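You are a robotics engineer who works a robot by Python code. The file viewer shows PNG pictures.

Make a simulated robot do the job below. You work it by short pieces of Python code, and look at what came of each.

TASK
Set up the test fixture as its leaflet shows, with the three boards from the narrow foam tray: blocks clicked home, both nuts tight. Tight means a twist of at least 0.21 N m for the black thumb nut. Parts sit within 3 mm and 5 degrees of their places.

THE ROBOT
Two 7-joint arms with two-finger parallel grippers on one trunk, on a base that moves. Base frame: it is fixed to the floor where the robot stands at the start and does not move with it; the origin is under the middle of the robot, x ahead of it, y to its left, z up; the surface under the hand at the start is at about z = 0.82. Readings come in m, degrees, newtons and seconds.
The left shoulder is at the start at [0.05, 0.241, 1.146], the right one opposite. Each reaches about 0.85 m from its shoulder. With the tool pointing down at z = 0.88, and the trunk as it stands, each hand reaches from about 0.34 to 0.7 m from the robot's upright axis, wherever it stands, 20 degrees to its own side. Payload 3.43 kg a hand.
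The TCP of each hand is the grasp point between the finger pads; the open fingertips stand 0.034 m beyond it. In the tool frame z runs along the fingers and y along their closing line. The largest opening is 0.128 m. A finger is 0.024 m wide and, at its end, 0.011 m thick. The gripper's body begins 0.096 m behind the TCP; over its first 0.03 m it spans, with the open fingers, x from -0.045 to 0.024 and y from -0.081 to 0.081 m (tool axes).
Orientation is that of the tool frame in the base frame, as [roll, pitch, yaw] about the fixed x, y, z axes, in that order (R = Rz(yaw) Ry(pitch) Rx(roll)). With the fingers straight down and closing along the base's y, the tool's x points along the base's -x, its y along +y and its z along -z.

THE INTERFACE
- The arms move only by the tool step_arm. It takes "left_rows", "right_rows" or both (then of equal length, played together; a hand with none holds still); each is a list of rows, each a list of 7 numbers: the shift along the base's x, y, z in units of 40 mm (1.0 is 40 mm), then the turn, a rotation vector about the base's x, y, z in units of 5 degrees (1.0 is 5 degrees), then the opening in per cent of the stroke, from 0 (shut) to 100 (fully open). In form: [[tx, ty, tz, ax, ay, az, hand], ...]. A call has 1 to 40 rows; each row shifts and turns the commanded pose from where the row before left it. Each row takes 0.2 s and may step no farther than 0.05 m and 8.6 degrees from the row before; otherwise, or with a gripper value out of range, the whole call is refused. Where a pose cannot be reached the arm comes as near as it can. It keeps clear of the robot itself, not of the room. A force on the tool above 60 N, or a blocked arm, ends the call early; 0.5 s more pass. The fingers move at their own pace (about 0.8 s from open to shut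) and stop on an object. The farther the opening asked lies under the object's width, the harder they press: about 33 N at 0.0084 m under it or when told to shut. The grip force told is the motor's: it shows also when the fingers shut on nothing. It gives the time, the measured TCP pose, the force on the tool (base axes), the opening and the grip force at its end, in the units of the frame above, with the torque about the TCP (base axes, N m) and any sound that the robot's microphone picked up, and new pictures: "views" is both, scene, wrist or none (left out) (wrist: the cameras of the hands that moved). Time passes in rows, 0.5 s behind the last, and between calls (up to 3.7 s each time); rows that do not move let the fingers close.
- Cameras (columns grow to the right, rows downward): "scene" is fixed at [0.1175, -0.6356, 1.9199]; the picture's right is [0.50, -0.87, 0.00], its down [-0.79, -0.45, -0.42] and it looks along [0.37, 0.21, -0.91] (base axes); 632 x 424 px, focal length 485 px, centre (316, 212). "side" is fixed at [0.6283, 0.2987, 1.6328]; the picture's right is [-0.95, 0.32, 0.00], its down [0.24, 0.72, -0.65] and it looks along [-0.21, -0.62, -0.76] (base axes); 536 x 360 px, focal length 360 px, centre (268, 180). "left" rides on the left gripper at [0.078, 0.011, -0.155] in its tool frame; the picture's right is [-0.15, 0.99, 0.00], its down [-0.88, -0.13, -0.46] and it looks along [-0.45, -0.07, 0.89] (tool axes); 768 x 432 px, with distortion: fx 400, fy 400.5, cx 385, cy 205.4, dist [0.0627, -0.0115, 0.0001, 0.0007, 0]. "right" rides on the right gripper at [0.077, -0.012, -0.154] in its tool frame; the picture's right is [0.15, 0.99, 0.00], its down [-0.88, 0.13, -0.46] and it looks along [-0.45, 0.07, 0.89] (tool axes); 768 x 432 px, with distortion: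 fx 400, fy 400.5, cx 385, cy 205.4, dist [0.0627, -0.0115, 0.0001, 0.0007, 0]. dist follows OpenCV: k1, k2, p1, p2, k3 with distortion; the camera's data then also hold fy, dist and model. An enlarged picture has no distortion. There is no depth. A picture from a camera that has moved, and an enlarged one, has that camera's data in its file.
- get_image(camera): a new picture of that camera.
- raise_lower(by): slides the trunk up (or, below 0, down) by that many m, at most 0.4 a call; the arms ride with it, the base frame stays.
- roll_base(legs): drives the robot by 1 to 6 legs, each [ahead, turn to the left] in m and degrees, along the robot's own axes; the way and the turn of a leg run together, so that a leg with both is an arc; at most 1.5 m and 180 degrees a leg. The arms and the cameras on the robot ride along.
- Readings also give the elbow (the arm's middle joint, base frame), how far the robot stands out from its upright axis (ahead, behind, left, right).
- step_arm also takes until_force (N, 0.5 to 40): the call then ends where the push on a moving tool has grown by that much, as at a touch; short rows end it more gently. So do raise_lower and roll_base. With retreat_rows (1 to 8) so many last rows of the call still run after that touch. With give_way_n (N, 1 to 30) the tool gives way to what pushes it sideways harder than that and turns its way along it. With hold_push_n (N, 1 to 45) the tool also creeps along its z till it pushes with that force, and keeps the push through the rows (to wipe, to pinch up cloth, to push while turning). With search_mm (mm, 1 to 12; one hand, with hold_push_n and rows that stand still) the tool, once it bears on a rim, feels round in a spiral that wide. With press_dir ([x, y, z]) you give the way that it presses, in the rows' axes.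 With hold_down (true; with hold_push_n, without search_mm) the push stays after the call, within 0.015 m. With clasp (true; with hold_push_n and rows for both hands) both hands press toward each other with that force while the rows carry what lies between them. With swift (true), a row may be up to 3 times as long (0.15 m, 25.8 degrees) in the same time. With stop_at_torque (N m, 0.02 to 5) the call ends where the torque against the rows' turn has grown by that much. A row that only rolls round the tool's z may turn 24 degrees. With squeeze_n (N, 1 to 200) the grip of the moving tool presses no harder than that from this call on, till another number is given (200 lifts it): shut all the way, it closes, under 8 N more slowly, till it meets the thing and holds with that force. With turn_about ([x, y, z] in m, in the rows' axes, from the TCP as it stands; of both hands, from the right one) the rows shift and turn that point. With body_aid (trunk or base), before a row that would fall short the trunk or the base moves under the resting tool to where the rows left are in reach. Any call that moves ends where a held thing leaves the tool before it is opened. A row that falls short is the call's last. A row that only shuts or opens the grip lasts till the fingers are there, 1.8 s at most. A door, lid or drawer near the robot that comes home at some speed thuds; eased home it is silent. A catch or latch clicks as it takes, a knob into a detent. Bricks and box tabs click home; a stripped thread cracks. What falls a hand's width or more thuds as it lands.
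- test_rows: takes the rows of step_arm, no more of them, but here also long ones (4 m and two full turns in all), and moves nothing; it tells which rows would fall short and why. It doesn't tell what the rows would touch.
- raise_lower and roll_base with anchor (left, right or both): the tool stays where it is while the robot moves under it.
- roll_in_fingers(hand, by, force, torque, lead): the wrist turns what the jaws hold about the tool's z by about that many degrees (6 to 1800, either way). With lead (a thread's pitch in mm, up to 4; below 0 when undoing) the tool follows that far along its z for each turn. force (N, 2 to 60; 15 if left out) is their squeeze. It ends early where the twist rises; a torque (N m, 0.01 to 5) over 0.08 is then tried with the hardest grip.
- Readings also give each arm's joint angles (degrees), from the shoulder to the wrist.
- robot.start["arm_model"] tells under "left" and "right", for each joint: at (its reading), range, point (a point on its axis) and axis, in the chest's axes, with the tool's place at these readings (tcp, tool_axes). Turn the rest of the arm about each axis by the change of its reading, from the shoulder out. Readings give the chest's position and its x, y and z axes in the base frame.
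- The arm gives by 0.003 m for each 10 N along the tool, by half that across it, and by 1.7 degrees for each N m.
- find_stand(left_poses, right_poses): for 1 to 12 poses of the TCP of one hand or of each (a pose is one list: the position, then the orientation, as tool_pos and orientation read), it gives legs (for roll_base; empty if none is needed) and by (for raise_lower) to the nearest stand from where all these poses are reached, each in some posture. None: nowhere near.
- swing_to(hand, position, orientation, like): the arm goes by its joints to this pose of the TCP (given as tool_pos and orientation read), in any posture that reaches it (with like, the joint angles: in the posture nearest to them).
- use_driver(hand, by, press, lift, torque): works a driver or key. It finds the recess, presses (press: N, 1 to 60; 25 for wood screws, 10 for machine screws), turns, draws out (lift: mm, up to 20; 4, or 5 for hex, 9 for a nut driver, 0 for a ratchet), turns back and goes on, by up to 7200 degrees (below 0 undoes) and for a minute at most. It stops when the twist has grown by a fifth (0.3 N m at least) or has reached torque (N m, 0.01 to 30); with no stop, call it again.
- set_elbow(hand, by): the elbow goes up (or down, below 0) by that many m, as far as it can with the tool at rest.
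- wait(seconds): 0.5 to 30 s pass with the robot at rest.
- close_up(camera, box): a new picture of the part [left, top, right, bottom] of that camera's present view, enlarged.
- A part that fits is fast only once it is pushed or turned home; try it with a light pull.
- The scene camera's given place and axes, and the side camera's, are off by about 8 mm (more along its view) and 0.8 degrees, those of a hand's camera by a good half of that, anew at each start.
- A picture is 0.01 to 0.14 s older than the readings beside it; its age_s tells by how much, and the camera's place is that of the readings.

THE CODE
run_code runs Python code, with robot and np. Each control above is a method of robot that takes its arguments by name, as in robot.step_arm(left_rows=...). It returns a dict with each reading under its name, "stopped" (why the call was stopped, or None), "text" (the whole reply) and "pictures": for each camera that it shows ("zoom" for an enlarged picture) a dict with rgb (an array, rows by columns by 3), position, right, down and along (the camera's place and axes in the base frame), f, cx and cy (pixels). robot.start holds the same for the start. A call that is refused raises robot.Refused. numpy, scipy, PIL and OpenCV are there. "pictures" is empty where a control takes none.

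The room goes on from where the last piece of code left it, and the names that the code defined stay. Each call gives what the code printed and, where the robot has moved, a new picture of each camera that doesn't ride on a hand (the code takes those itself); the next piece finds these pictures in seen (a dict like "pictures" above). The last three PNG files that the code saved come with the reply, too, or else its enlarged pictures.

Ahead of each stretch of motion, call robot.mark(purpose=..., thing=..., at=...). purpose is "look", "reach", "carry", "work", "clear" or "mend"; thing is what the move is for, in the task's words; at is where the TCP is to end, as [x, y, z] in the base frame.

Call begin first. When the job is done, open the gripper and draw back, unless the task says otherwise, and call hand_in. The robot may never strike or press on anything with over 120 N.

Request:
begin()

```text
The code runs in /workdir/runs/start0.
t: 0.0
left_tool_pos: [0.3052, -0.0021, 1.1164]
left_orientation: [-180.0, 0.0, -179.9]
left_force: [-0.6, 0.0, 0.8]
left_ft_torque: [-0.01, -0.04, -0.02]
left_width: 0.1279
left_grasp_force: 0.2
left_joint angles: [122.9, 14.0, -83.8, 103.9, -55.5, 95.0, -86.7]
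left_elbow: [0.3035, 0.2969, 1.3123]
right_tool_pos: [0.2933, -0.4157, 1.0699]
right_orientation: [-179.9, 0.1, 180.0]
right_force: [0.2, -0.1, -0.3]
right_ft_torque: [0.0, 0.0, 0.0]
right_width: 0.1279
right_grasp_force: 0.1
right_joint angles: [27.4, 107.9, -5.1, 120.4, 116.0, -101.2, 27.8]
right_elbow: [0.0214, -0.5345, 1.236]
trunk travel left (down, up): [-0.318, 0.083]
robot x, y, heading: [-0.0007, 0.0007, 0.0]
stands out: [0.372, 0.28, 0.348, 0.606]
chest position: [-0.0003, 0.0001, 1.1465]
chest axes: [[1.0, 0.0, 0.0], [0.0, 1.0, 0.0], [0.0, 0.0, 1.0]]
at 0 s; pictures: scene, side
```

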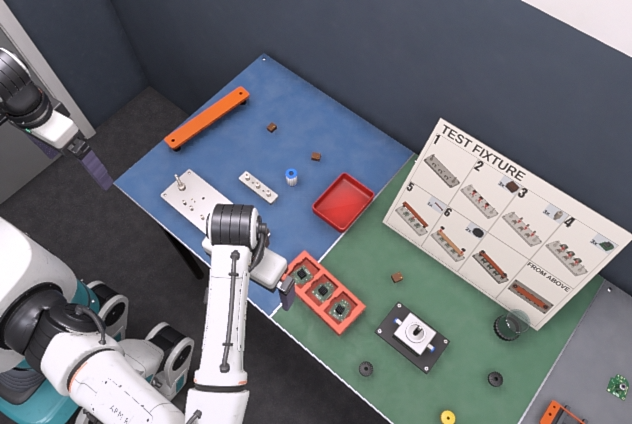

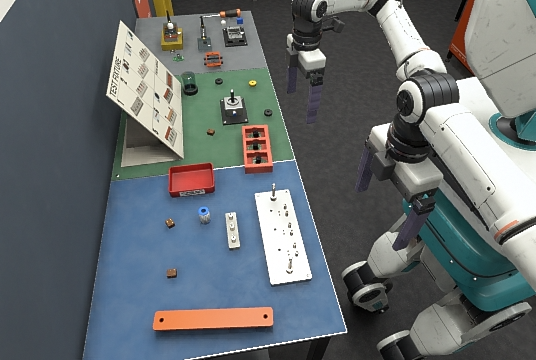

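```python
from PIL import Image
import cv2
def save(p,name,s=1):
    im=Image.fromarray(np.asarray(p['rgb'] if isinstance(p,dict) else p).astype(np.uint8))
    if s!=1: im=im.resize((int(im.width*s),int(im.height*s)),Image.LANCZOS)
    im.save(name)
def cu(cam,box,name=None,s=1):
    r=robot.close_up(camera=cam,box=list(box))
    p=r['pictures']['zoom']
    if name: save(p,name,s)
    return p
p=cu('scene',[380,110,632,335],'a.png')
print(p.keys(), p['rgb'].shape, {k:v for k,v in p.items() if k!='rgb'})
print(robot.start.keys())
print(robot.start['arm_model'])
```

```text
dict_keys(['position', 'right', 'down', 'along', 'f', 'cx', 'cy', 'age_s', 'rgb']) (424, 632, 3) {'position': array([ 0.1175, -0.6356,  1.9199]), 'right': array([ 0.4969, -0.8678,  0.    ]), 'down': array([-0.7863, -0.4503, -0.423 ]), 'along': array([ 0.3671,  0.2102, -0.9061]), 'f': 913.7, 'cx': 36.5, 'cy': 192.2, 'age_s': 0.114}
dict_keys(['stopped', 'text', 't', 'left_tool_pos', 'left_orientation', 'left_force', 'left_ft_torque', 'left_width', 'left_grasp_force', 'left_joint angles', 'left_elbow', 'right_tool_pos', 'right_orientation', 'right_force', 'right_ft_torque', 'right_width', 'right_grasp_force', 'right_joint angles', 'right_elbow', 'trunk travel left (down, up)', 'robot x, y, heading', 'stands out', 'chest position', 'chest axes', 'pictures', 'arm_model'])
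{'left': {'at': [122.88, 14.05, -83.84, 103.93, -55.52, 94.97, -86.69], 'range': [[-66.0, 170.0], [-23.0, 147.0], [-147.0, 147.0], [2.0, 144.0], [-164.0, 164.0], [-115.0, 115.0], [-172.0, 172.0]], 'point': [[0.05, 0.1768, 0.0], [0.05, 0.2412, 0.0], [0.1258, 0.2637, 0.049], [0.3054, 0.2971, 0.1677], [0.3166, 0.2017, 0.1874], [0.3051, -0.0012, 0.2054], [0.3052, -0.0012, 0.1504]], 'axis': [[0.0, -1.0, 0.0], [-0.5429, 0.0, 0.8398], [-0.8147, -0.2428, -0.5267], [0.5617, -0.1042, -0.8208], [0.056, 0.9946, -0.0879], [0.9984, -0.0562, 0.0006], [-0.0005, 0.0013, 1.0]], 'slides': [False, False, False, False, False, False, False], 'tcp': [0.3053, -0.0015, -0.0306], 'tool_axes': [[-1.0, -0.0016, -0.0005], [-0.0016, 1.0, -0.0013], [0.0005, -0.0013, -1.0]]}, 'right': {'at': [27.44, 107.92, -5.05, 120.4, 116.02, -101.16, 27.79], 'range': [[-66.0, 170.0], [-23.0, 147.0], [-147.0, 147.0], [2.0, 144.0], [-164.0, 164.0], [-115.0, 115.0], [-172.0, 172.0]], 'point': [[0.05, -0.1767, 0.0], [0.05, -0.2411, 0.0], [0.0368, -0.3296, 0.0254], [0.0245, -0.5367, 0.0923], [0.1147, -0.5094, 0.1195], [0.2917, -0.4159, 0.159], [0.2917, -0.4159, 0.104]], 'axis': [[0.0, -1.0, 0.0], [-0.8875, 0.0, -0.4609], [-0.1418, -0.9515, 0.2731], [-0.3586, 0.3065, 0.8817], [0.8676, 0.4581, 0.1936], [0.4669, -0.8843, -0.0002], [0.0, 0.0002, -1.0]], 'slides': [False, False, False, False, False, False, False], 'tcp': [0.2917, -0.4159, -0.077], 'tool_axes': [[-1.0, -0.0008, 0.0], [-0.0008, 1.0, 0.0002], [0.0, 0.0002, -1.0]]}}
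at 0 s; pictures: a.png
```

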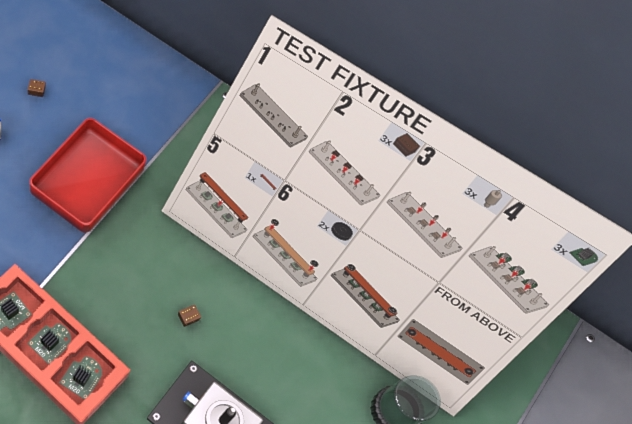

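```python
def box(cx,cy,w,asp=632/424): return [cx-w/2,cy-w/asp/2,cx+w/2,cy+w/asp/2]
cs=[(441,168),(484,195),(527,223),(574,252),(412,212),(453,237),(491,263),(533,292)]
ps=[cu('scene',box(x,y,100)) for x,y in cs]
def rot(p,ang=27,s=1.5):
    im=Image.fromarray(p['rgb']); im=im.resize((int(im.width*s),int(im.height*s)),Image.LANCZOS).rotate(ang,Image.BICUBIC)
    return np.array(im)[:,130:-130]
save(np.hstack([rot(ps[0]),rot(ps[1])]),'a.png')
save(np.hstack([rot(ps[2]),rot(ps[3])]),'b.png')
save(np.hstack([rot(ps[4]),rot(ps[5])]),'c.png')
```

```text
at 0 s; pictures: a.png, b.png, c.png
```

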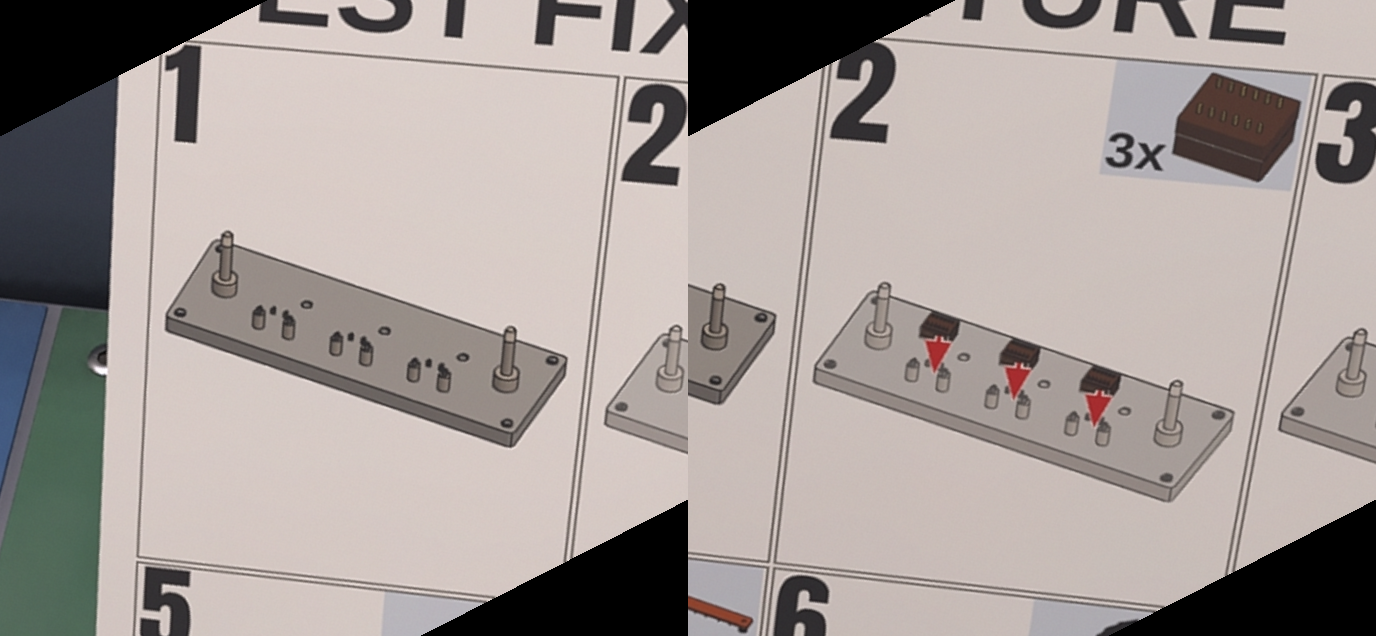

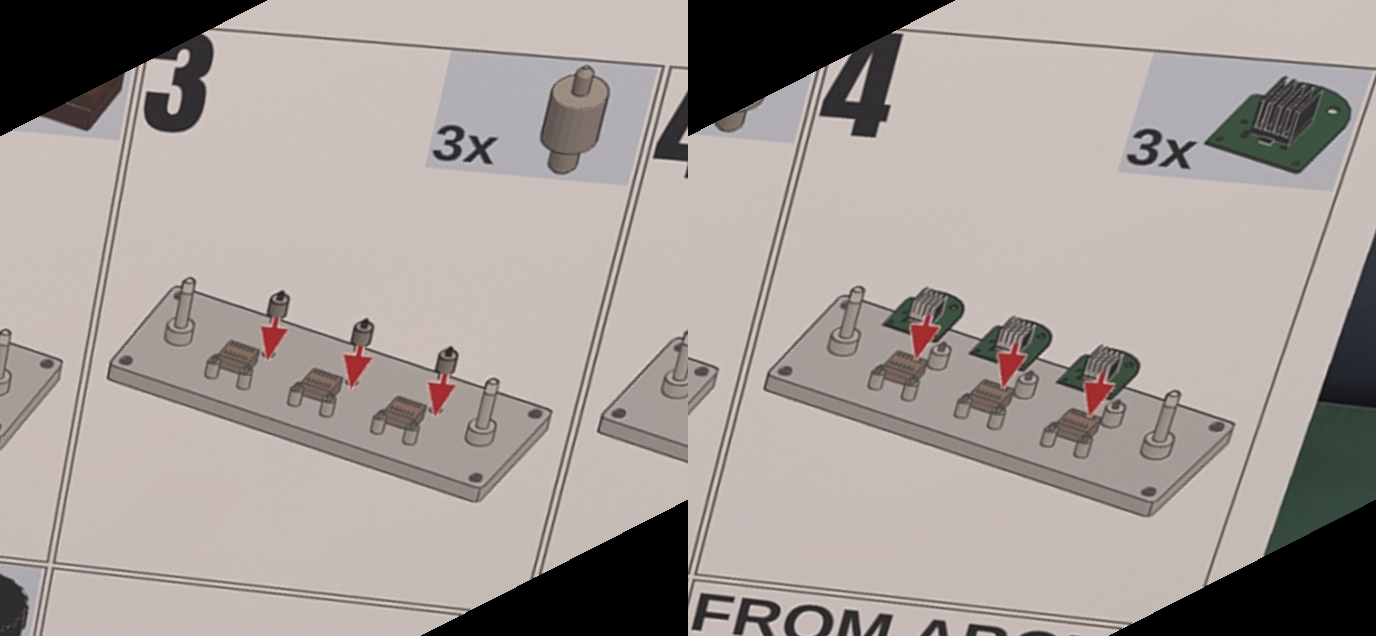

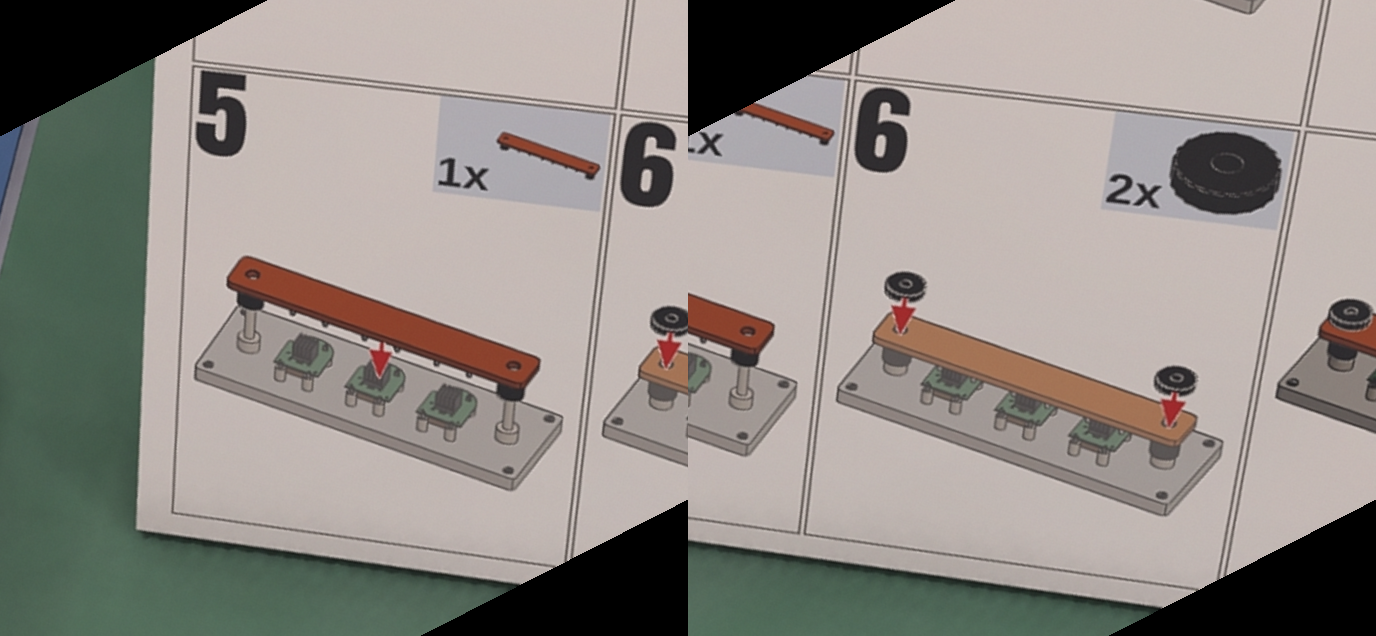

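```python
save(np.hstack([rot(ps[6]),rot(ps[7])]),'a.png')
p=cu('side',box(265,237,170,536/360),'b.png',2)
p=cu('side',box(235,120,170,536/360),'c.png',2)
```

```text
at 0 s; pictures: a.png, b.png, c.png
```

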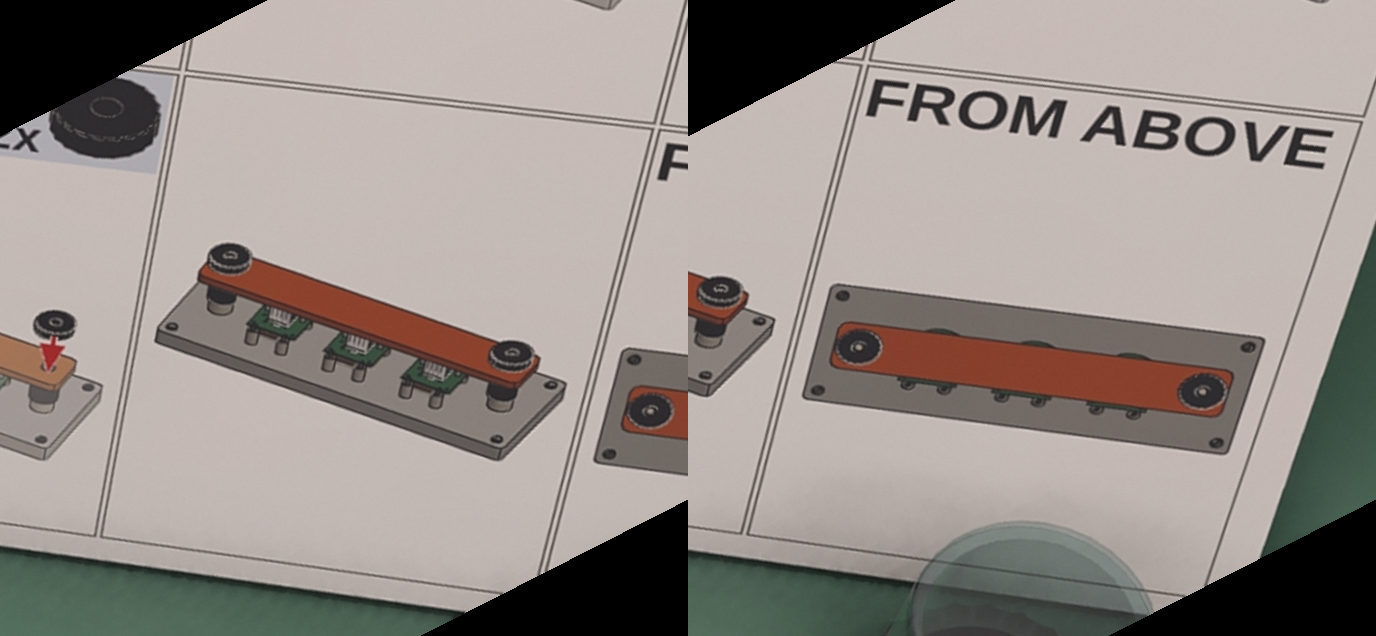

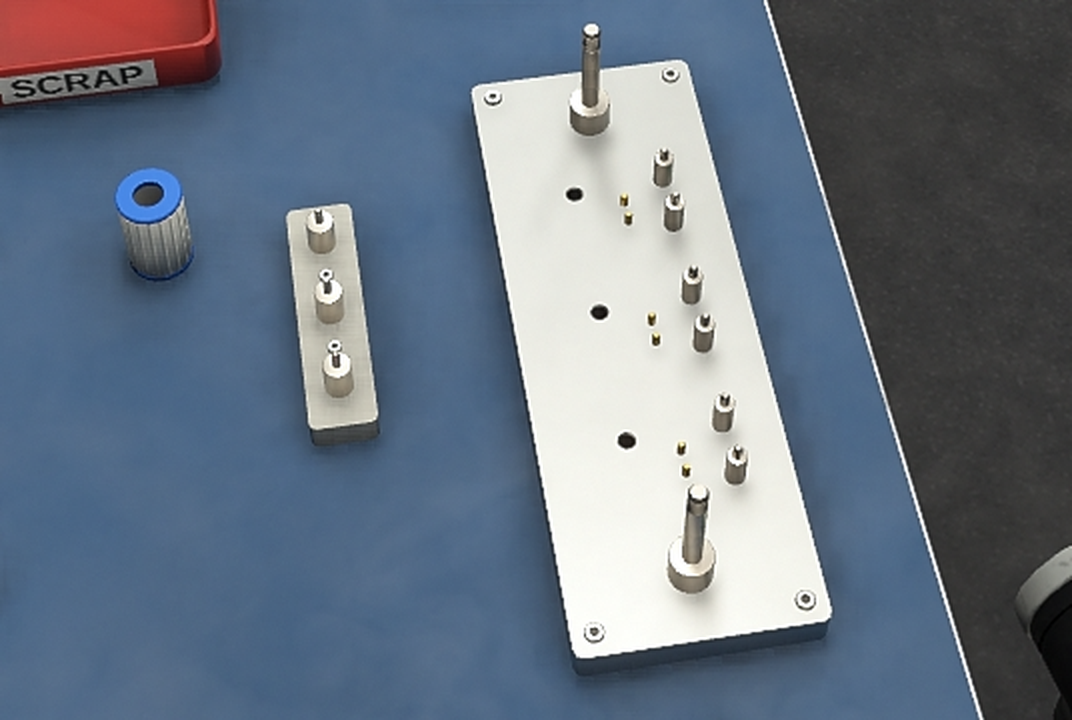

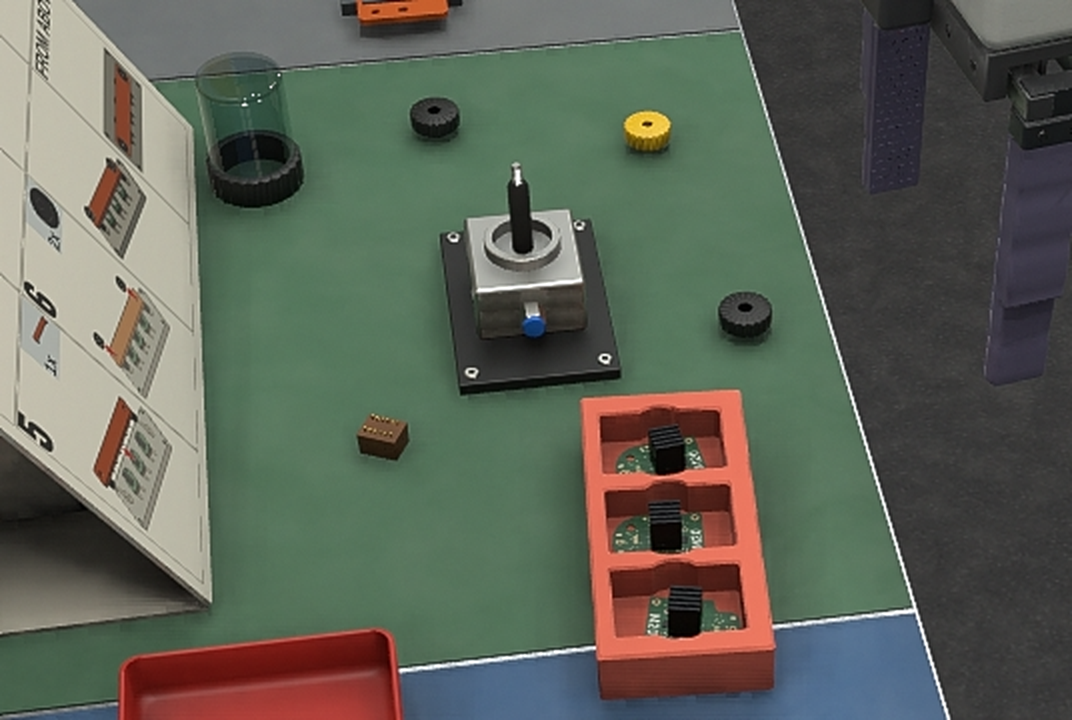

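```python
SA=536/360
p=cu('scene',box(322,291,130),'a.png',2)
p=cu('side',box(210,45,130,SA),'b.png',2)
p=cu('scene',box(250,150,200),'c.png',2)
```

```text
at 0 s; pictures: a.png, b.png, c.png
```

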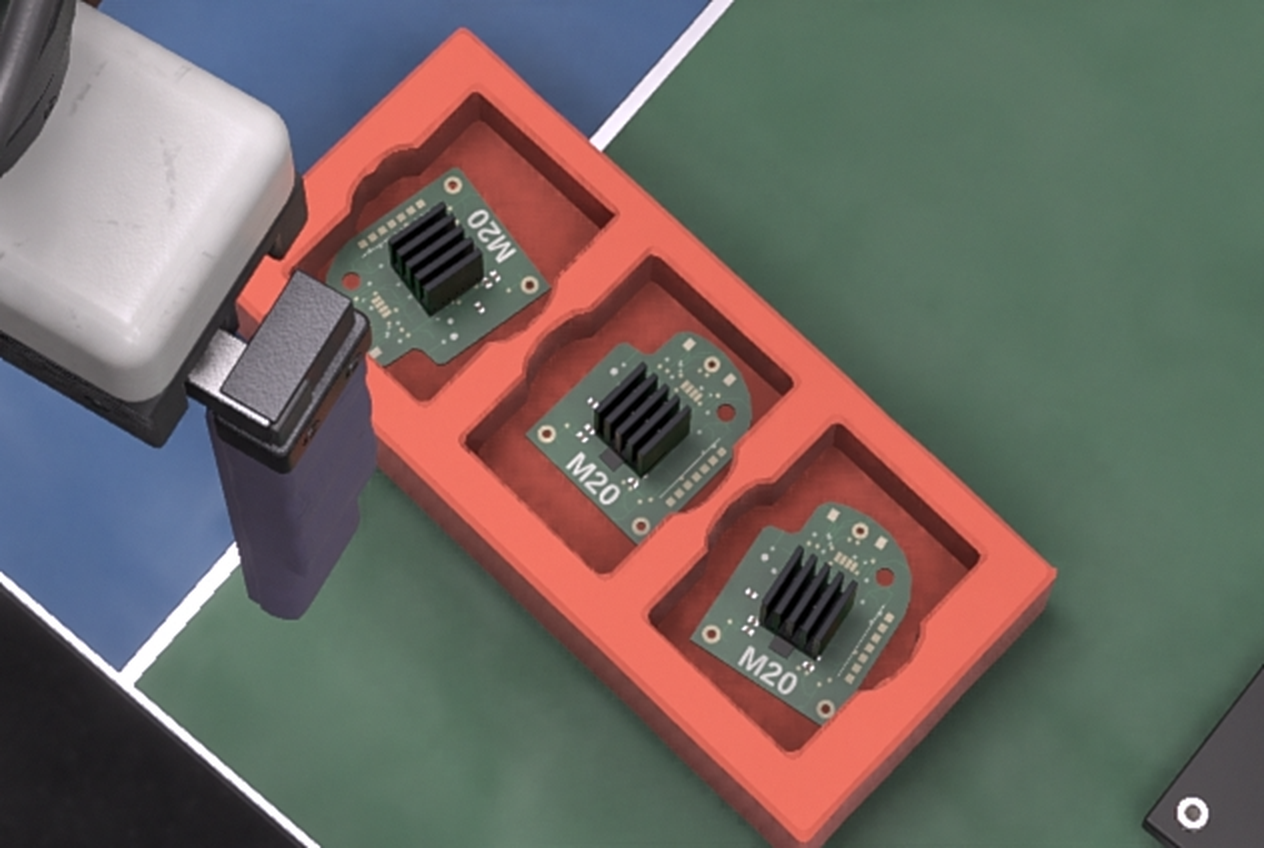

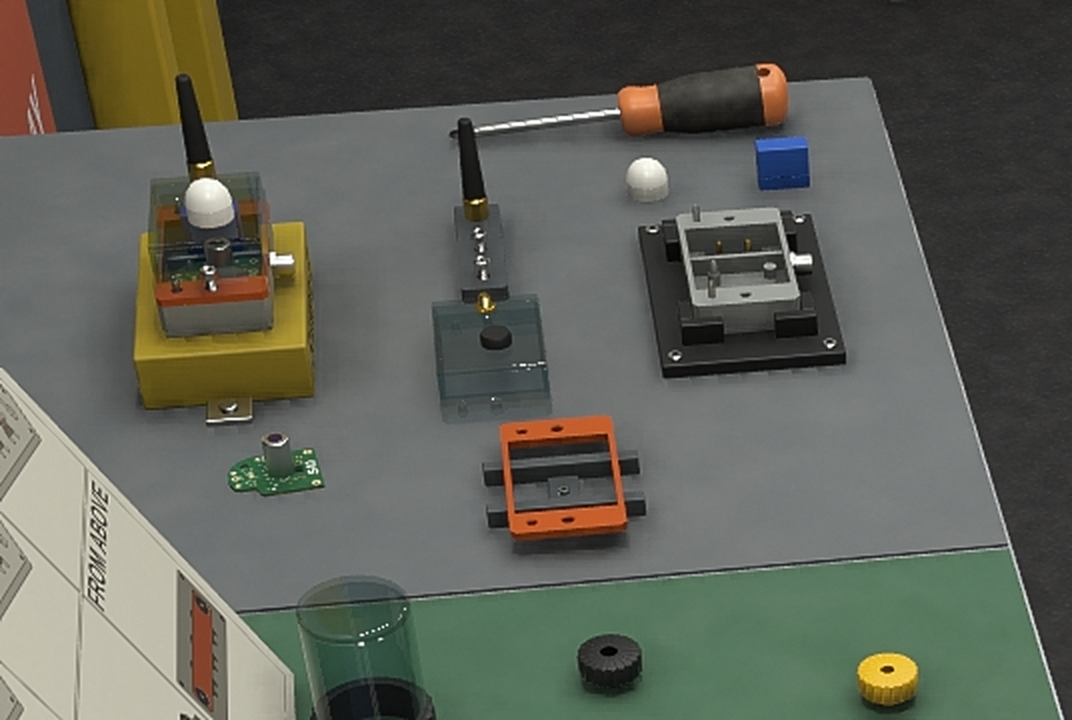

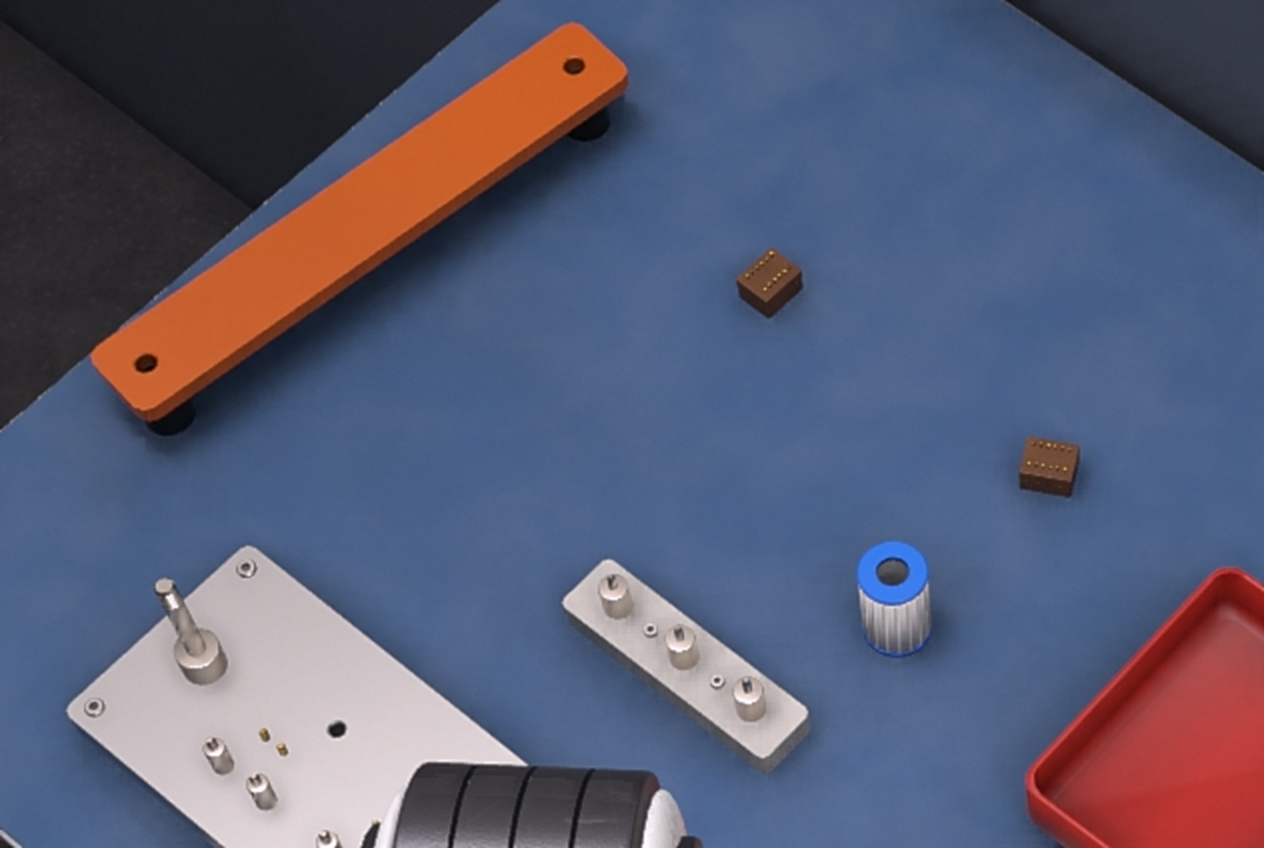

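```python
L0=robot.get_image(camera='left')['pictures']['left']
R0=robot.get_image(camera='right')['pictures']['right']
save(L0,'a.png',1.5); save(R0,'b.png',1.5)
print({k:v for k,v in L0.items() if k!='rgb'})
print({k:v for k,v in R0.items() if k!='rgb'})
print({k:v for k,v in robot.start['pictures']['side'].items() if k!='rgb'})
print(robot.start['left_tool_pos'],robot.start['left_orientation'])
```

```text
{'position': array([0.227 , 0.01  , 1.2706]), 'right': array([ 0.1452,  0.9895, -0.0011]), 'down': array([ 0.8801, -0.1287,  0.4571]), 'along': array([ 0.4521, -0.0672, -0.8894]), 'f': 400.0, 'cx': 385.0, 'cy': 205.4, 'fy': 400.5, 'dist': array([ 0.0627, -0.0115,  0.0001,  0.0007,  0.    ]), 'model': 'radial', 'age_s': 0.111}
{'position': array([ 0.215 , -0.4274,  1.2244]), 'right': array([-1.465e-01,  9.892e-01, -5.000e-04]), 'down': array([0.8807, 0.1307, 0.4552]), 'along': array([ 0.4504,  0.0662, -0.8903]), 'f': 400.0, 'cx': 385.0, 'cy': 205.4, 'fy': 400.5, 'dist': array([ 0.0627, -0.0115,  0.0001,  0.0007,  0.    ]), 'model': 'radial', 'age_s': 0.11}
{'position': array([0.6283, 0.2987, 1.6328]), 'right': array([-0.9465,  0.3226,  0.    ]), 'down': array([ 0.2441,  0.7161, -0.6539]), 'along': array([-0.211 , -0.6189, -0.7566]), 'f': 359.7, 'cx': 268.0, 'cy': 180.0, 'age_s': 0.103}
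[0.3052, -0.0021, 1.1164] [-180.0, 0.0, -179.9]
at 0 s; pictures: a.png, b.png
```

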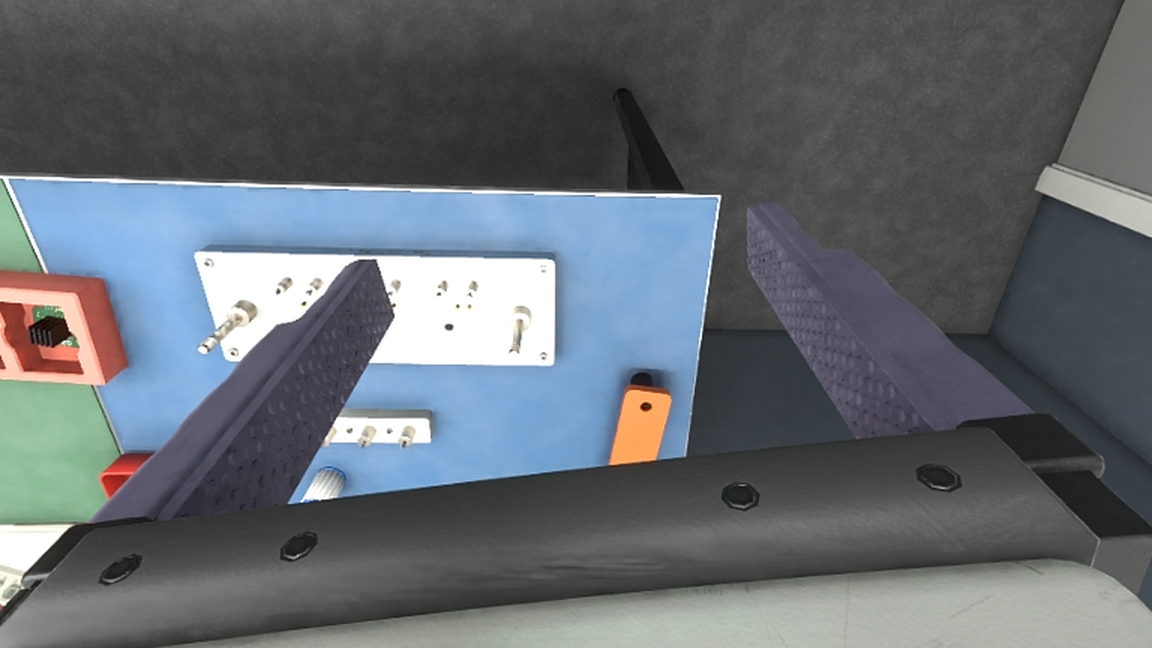

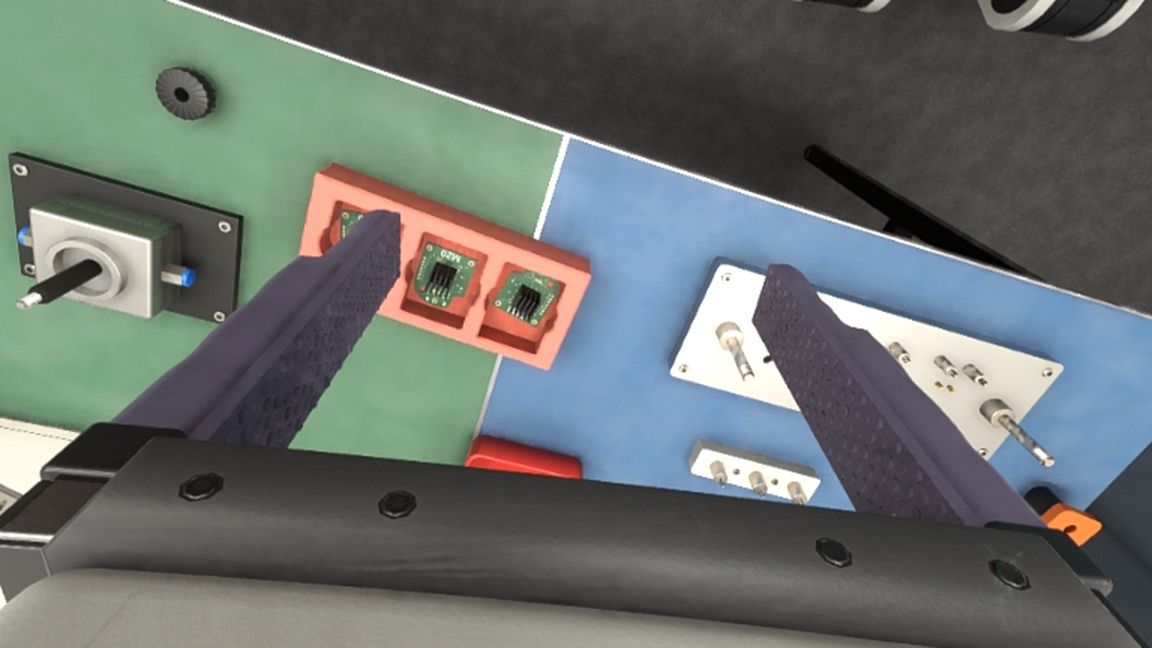

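```python
from scipy.spatial.transform import Rotation as Ro
from scipy.optimize import least_squares
np.set_printoptions(precision=4,suppress=True,linewidth=150)
CORR={c:np.zeros(6) for c in ['scene','side','left','right']}
def campose(p,corr=None):
    R=np.array([p['right'],p['down'],p['along']],float).T
    u,s,vt=np.linalg.svd(R); R=u@vt
    c=CORR[p['cam']] if corr is None else corr
    return np.array(p['position'],float)+R@c[:3], R@Ro.from_rotvec(c[3:6]).as_matrix()
def KD(p):
    K=np.array([[p['f'],0,p['cx']],[0,p.get('fy',p['f']),p['cy']],[0,0,1.]])
    D=np.array(p['dist'],float) if p.get('dist') is not None else np.zeros(5)
    return K,D
def norm_px(p,uv):
    K,D=KD(p)
    return cv2.undistortPoints(np.array(uv,float).reshape(-1,1,2),K,D).reshape(-1,2)
def proj(p,X,corr=None):
    o,R=campose(p,corr); X=np.array(X,float); Xc=(X.reshape(-1,3)-o)@R
    K,D=KD(p)
    x=Xc[:,0]/Xc[:,2]; y=Xc[:,1]/Xc[:,2]; r2=x*x+y*y
    k=1+D[0]*r2+D[1]*r2*r2
    xd=x*k+2*D[2]*x*y+D[3]*(r2+2*x*x); yd=y*k+D[2]*(r2+2*y*y)+2*D[3]*x*y
    uv=np.stack([K[0,0]*xd+K[0,2],K[1,1]*yd+K[1,2]],1)
    return uv[0] if X.ndim==1 else uv
def ray(p,uv):
    o,R=campose(p); n=norm_px(p,uv)[0]; d=R@np.array([n[0],n[1],1]); return o,d/np.linalg.norm(d)
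def onz(p,uv,z):
    o,d=ray(p,uv); return o+d*(z-o[2])/d[2]
def tri(*obs):
    A=np.zeros((3,3));b=np.zeros(3);rs=[]
    for p,uv in obs:
        o,d=ray(p,uv);M=np.eye(3)-np.outer(d,d);A+=M;b+=M@o;rs.append((o,M))
    X=np.linalg.solve(A,b)
    return X,np.array([np.linalg.norm(M@(X-o)) for o,M in rs])
def img(cam):
    p=robot.get_image(camera=cam)['pictures'][cam]; p['cam']=cam; return p
def cu(cam,box,name=None,s=1):
    p=robot.close_up(camera=cam,box=[float(b) for b in box])['pictures']['zoom']; p['cam']=cam
    if name: save(p,name,s)
    return p
SC=img('scene');SD=img('side');L0['cam']='left';R0['cam']='right'
pairs={'blockA':((272,127),(171.5,273)),'blockB':((316,156),(170,223)),'blockC':((396,277),(211,132)),
'nut1':((366,368),(268,112.5)),'nut2':((495,379),(219,81)),'barN':((173,140.5),(265,317)),'barF':((241,93.5),(161,320)),
'hole1':((203.3,198.5),(279.3,249.8)),'studL':((176,176),(290.7,258)),'pin1':((247,176),(233.5,237)),'b2':((323,290),(255.5,144))}
for k,(a,b) in pairs.items(): print(k,*tri((SC,a),(SD,b)))
```

```text
blockA [ 0.7204 -0.1532  0.8289] [0. 0.]
blockB [ 0.7017 -0.3012  0.8265] [0.0001 0.0001]
blockC [ 0.5126 -0.6289  0.8202] [0.0026 0.0026]
nut1 [ 0.2959 -0.663   0.8213] [0.0044 0.0044]
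nut2 [ 0.4143 -0.9154  0.8167] [0.0036 0.0036]
barN [0.5419 0.0319 0.8608] [0.0022 0.0022]
barF [ 0.755  -0.0351  0.8591] [0. 0.]
hole1 [ 0.4514 -0.123   0.837 ] [0.0031 0.0031]
studL [ 0.4485 -0.0611  0.9008] [0.0027 0.0027]
pin1 [ 0.5527 -0.1877  0.8512] [0.0018 0.0018]
b2 [ 0.3944 -0.4989  0.8451] [0.0037 0.0037]
at 0 s; pictures: none, as the robot has not moved
```

```python
SIZE={'scene':(632,424),'side':(536,360),'left':(768,432),'right':(768,432)}
def zoom(cam,X,k=6,name=None,s=1,base=None):
    b=base or img(cam); u,v=proj(b,X); W,H=SIZE[cam]; w=W/k;h=H/k
    u=np.clip(u,w/2,W-w/2);v=np.clip(v,h/2,H-h/2)
    return cu(cam,[u-w/2,v-h/2,u+w/2,v+h/2],name,s)
za=zoom('left',[0.44,-0.10,0.85],6,'a.png',2)
zb=zoom('side',[0.44,-0.10,0.85],6,'b.png',2)
zc=zoom('right',[0.44,-0.10,0.85],6,'c.png',2)
for z in (za,zb,zc): print({k:v for k,v in z.items() if k!='rgb'})
```

```text
{'position': array([0.227 , 0.01  , 1.2706]), 'right': array([ 0.1452,  0.9895, -0.0011]), 'down': array([ 0.8801, -0.1287,  0.4571]), 'along': array([ 0.4521, -0.0672, -0.8894]), 'f': 2413.4, 'cx': 773.3, 'cy': 169.9, 'age_s': 0.111, 'cam': 'left'}
{'position': array([0.6283, 0.2987, 1.6328]), 'right': array([-0.9465,  0.3226,  0.    ]), 'down': array([ 0.2441,  0.7161, -0.6539]), 'along': array([-0.211 , -0.6189, -0.7566]), 'f': 2156.5, 'cx': 146.3, 'cy': -262.5, 'age_s': 0.103, 'cam': 'side'}
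{'position': array([ 0.215 , -0.4274,  1.2244]), 'right': array([-0.1465,  0.9892, -0.0005]), 'down': array([0.8807, 0.1307, 0.4552]), 'along': array([ 0.4504,  0.0662, -0.8903]), 'f': 2449.3, 'cx': -1173.1, 'cy': -162.3, 'age_s': 0.11, 'cam': 'right'}
at 0 s; pictures: a.png, b.png, c.png
```

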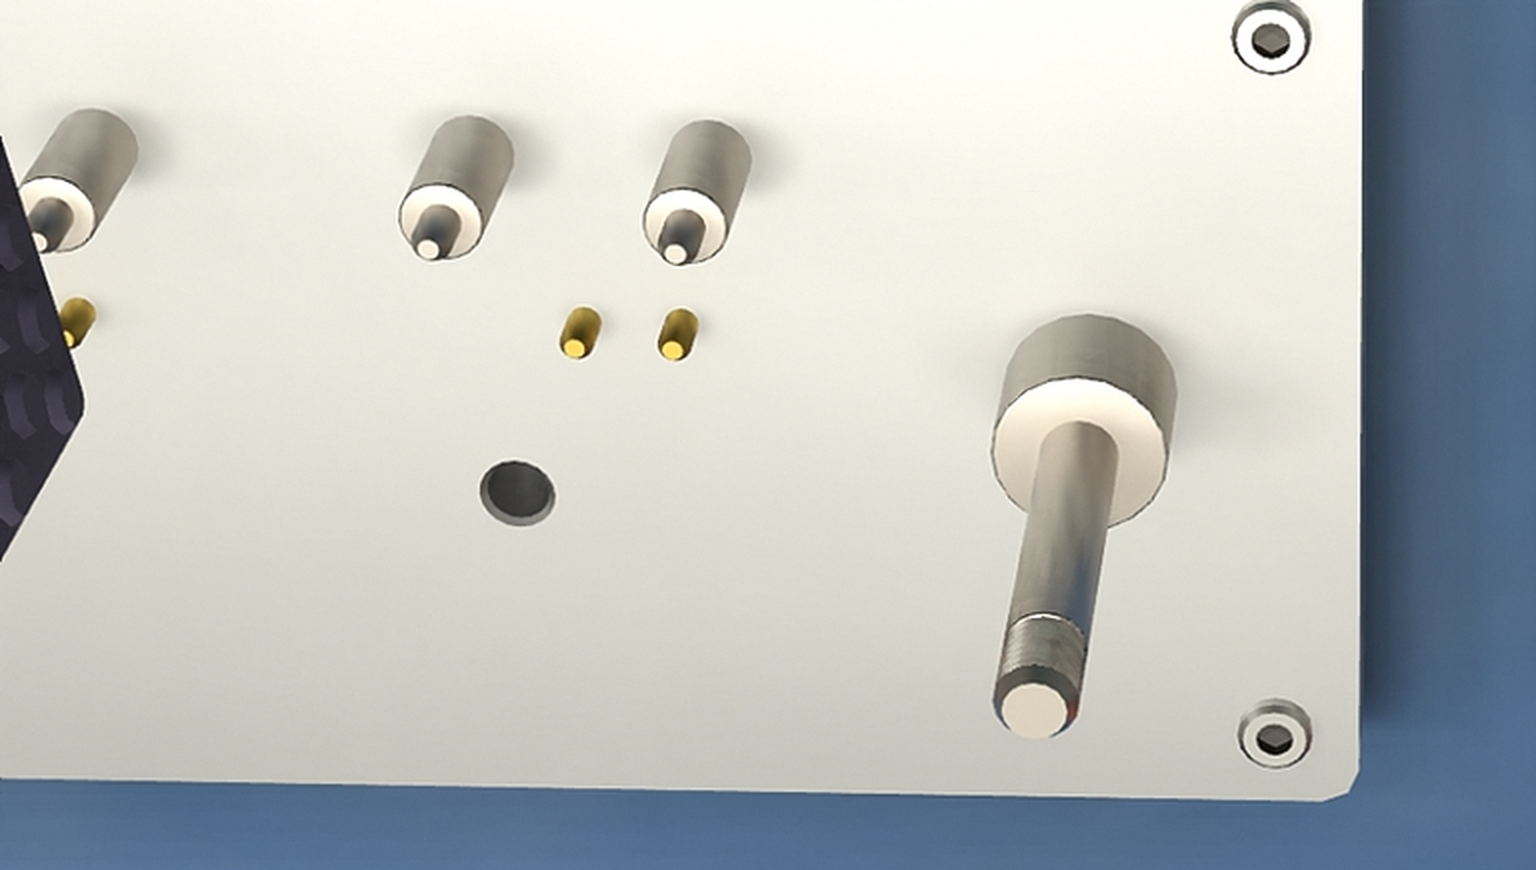

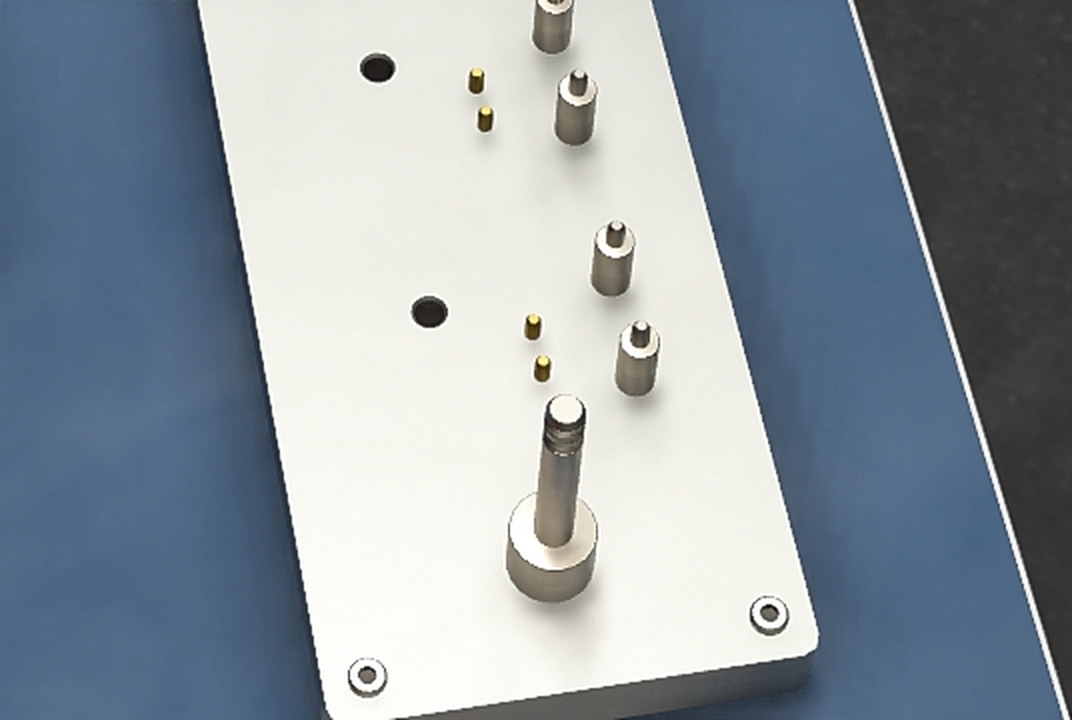

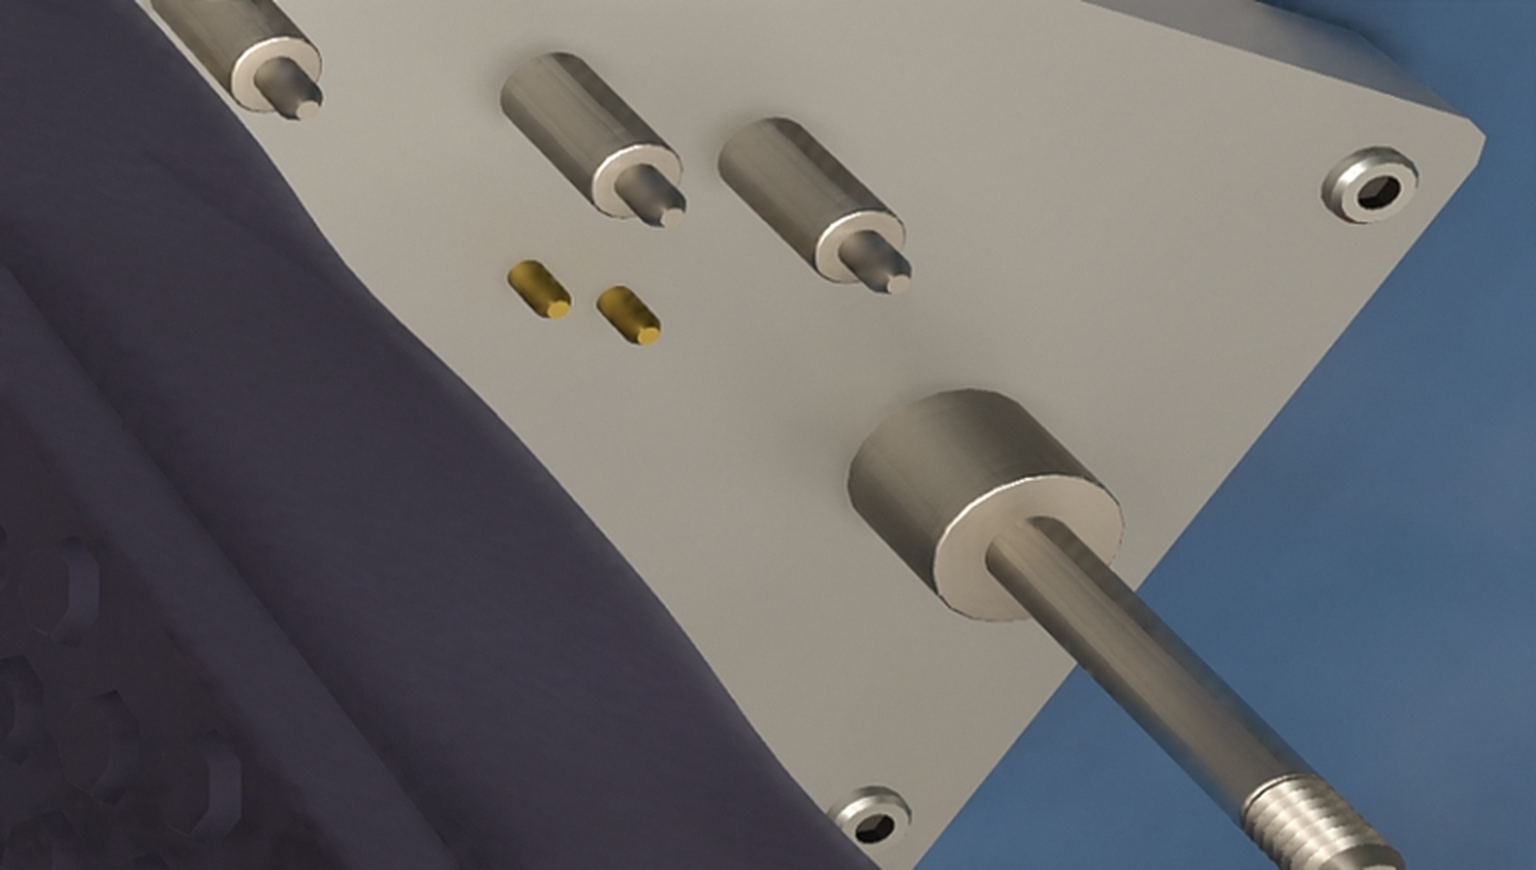

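```python
OBS=[]
def add(p,s,**kw):
    for k,uv in kw.items(): OBS.append((p,k,np.array(uv,float)/s))
add(za,2,sNL=(1271,41),sFL=(1275,739),SL=(1034,711),H1=(518,493),G1a=(673,350),G1b=(574.5,348.5),P1a=(675,253),P1b=(428,249.5),P2a=(38,242))
add(zb,2,sNL=(769,612),sFL=(367,674.5),SL=(566,409),H1=(429.5,311.5),H2=(377.5,67.5),G1a=(543,360),G1b=(533,319),P1a=(641,326),P1b=(616.5,226.5),P2a=(579.5,75.5),G2a=(485.5,111),G2b=(476.5,73))
add(zc,2,sNL=(1379,191.5),sFL=(874,828),G1a=(647,336),G1b=(557,309.5),P1a=(898,284),P1b=(672,217),P2a=(308,110))
za=zoom('left',[0.39,-0.275,0.86],5,'a.png',2)
zb=zoom('side',[0.385,-0.27,0.86],6,'b.png',2)
zc=zoom('right',[0.395,-0.29,0.85],4.5,'c.png',2)
```

```text
at 0 s; pictures: a.png, b.png, c.png
```

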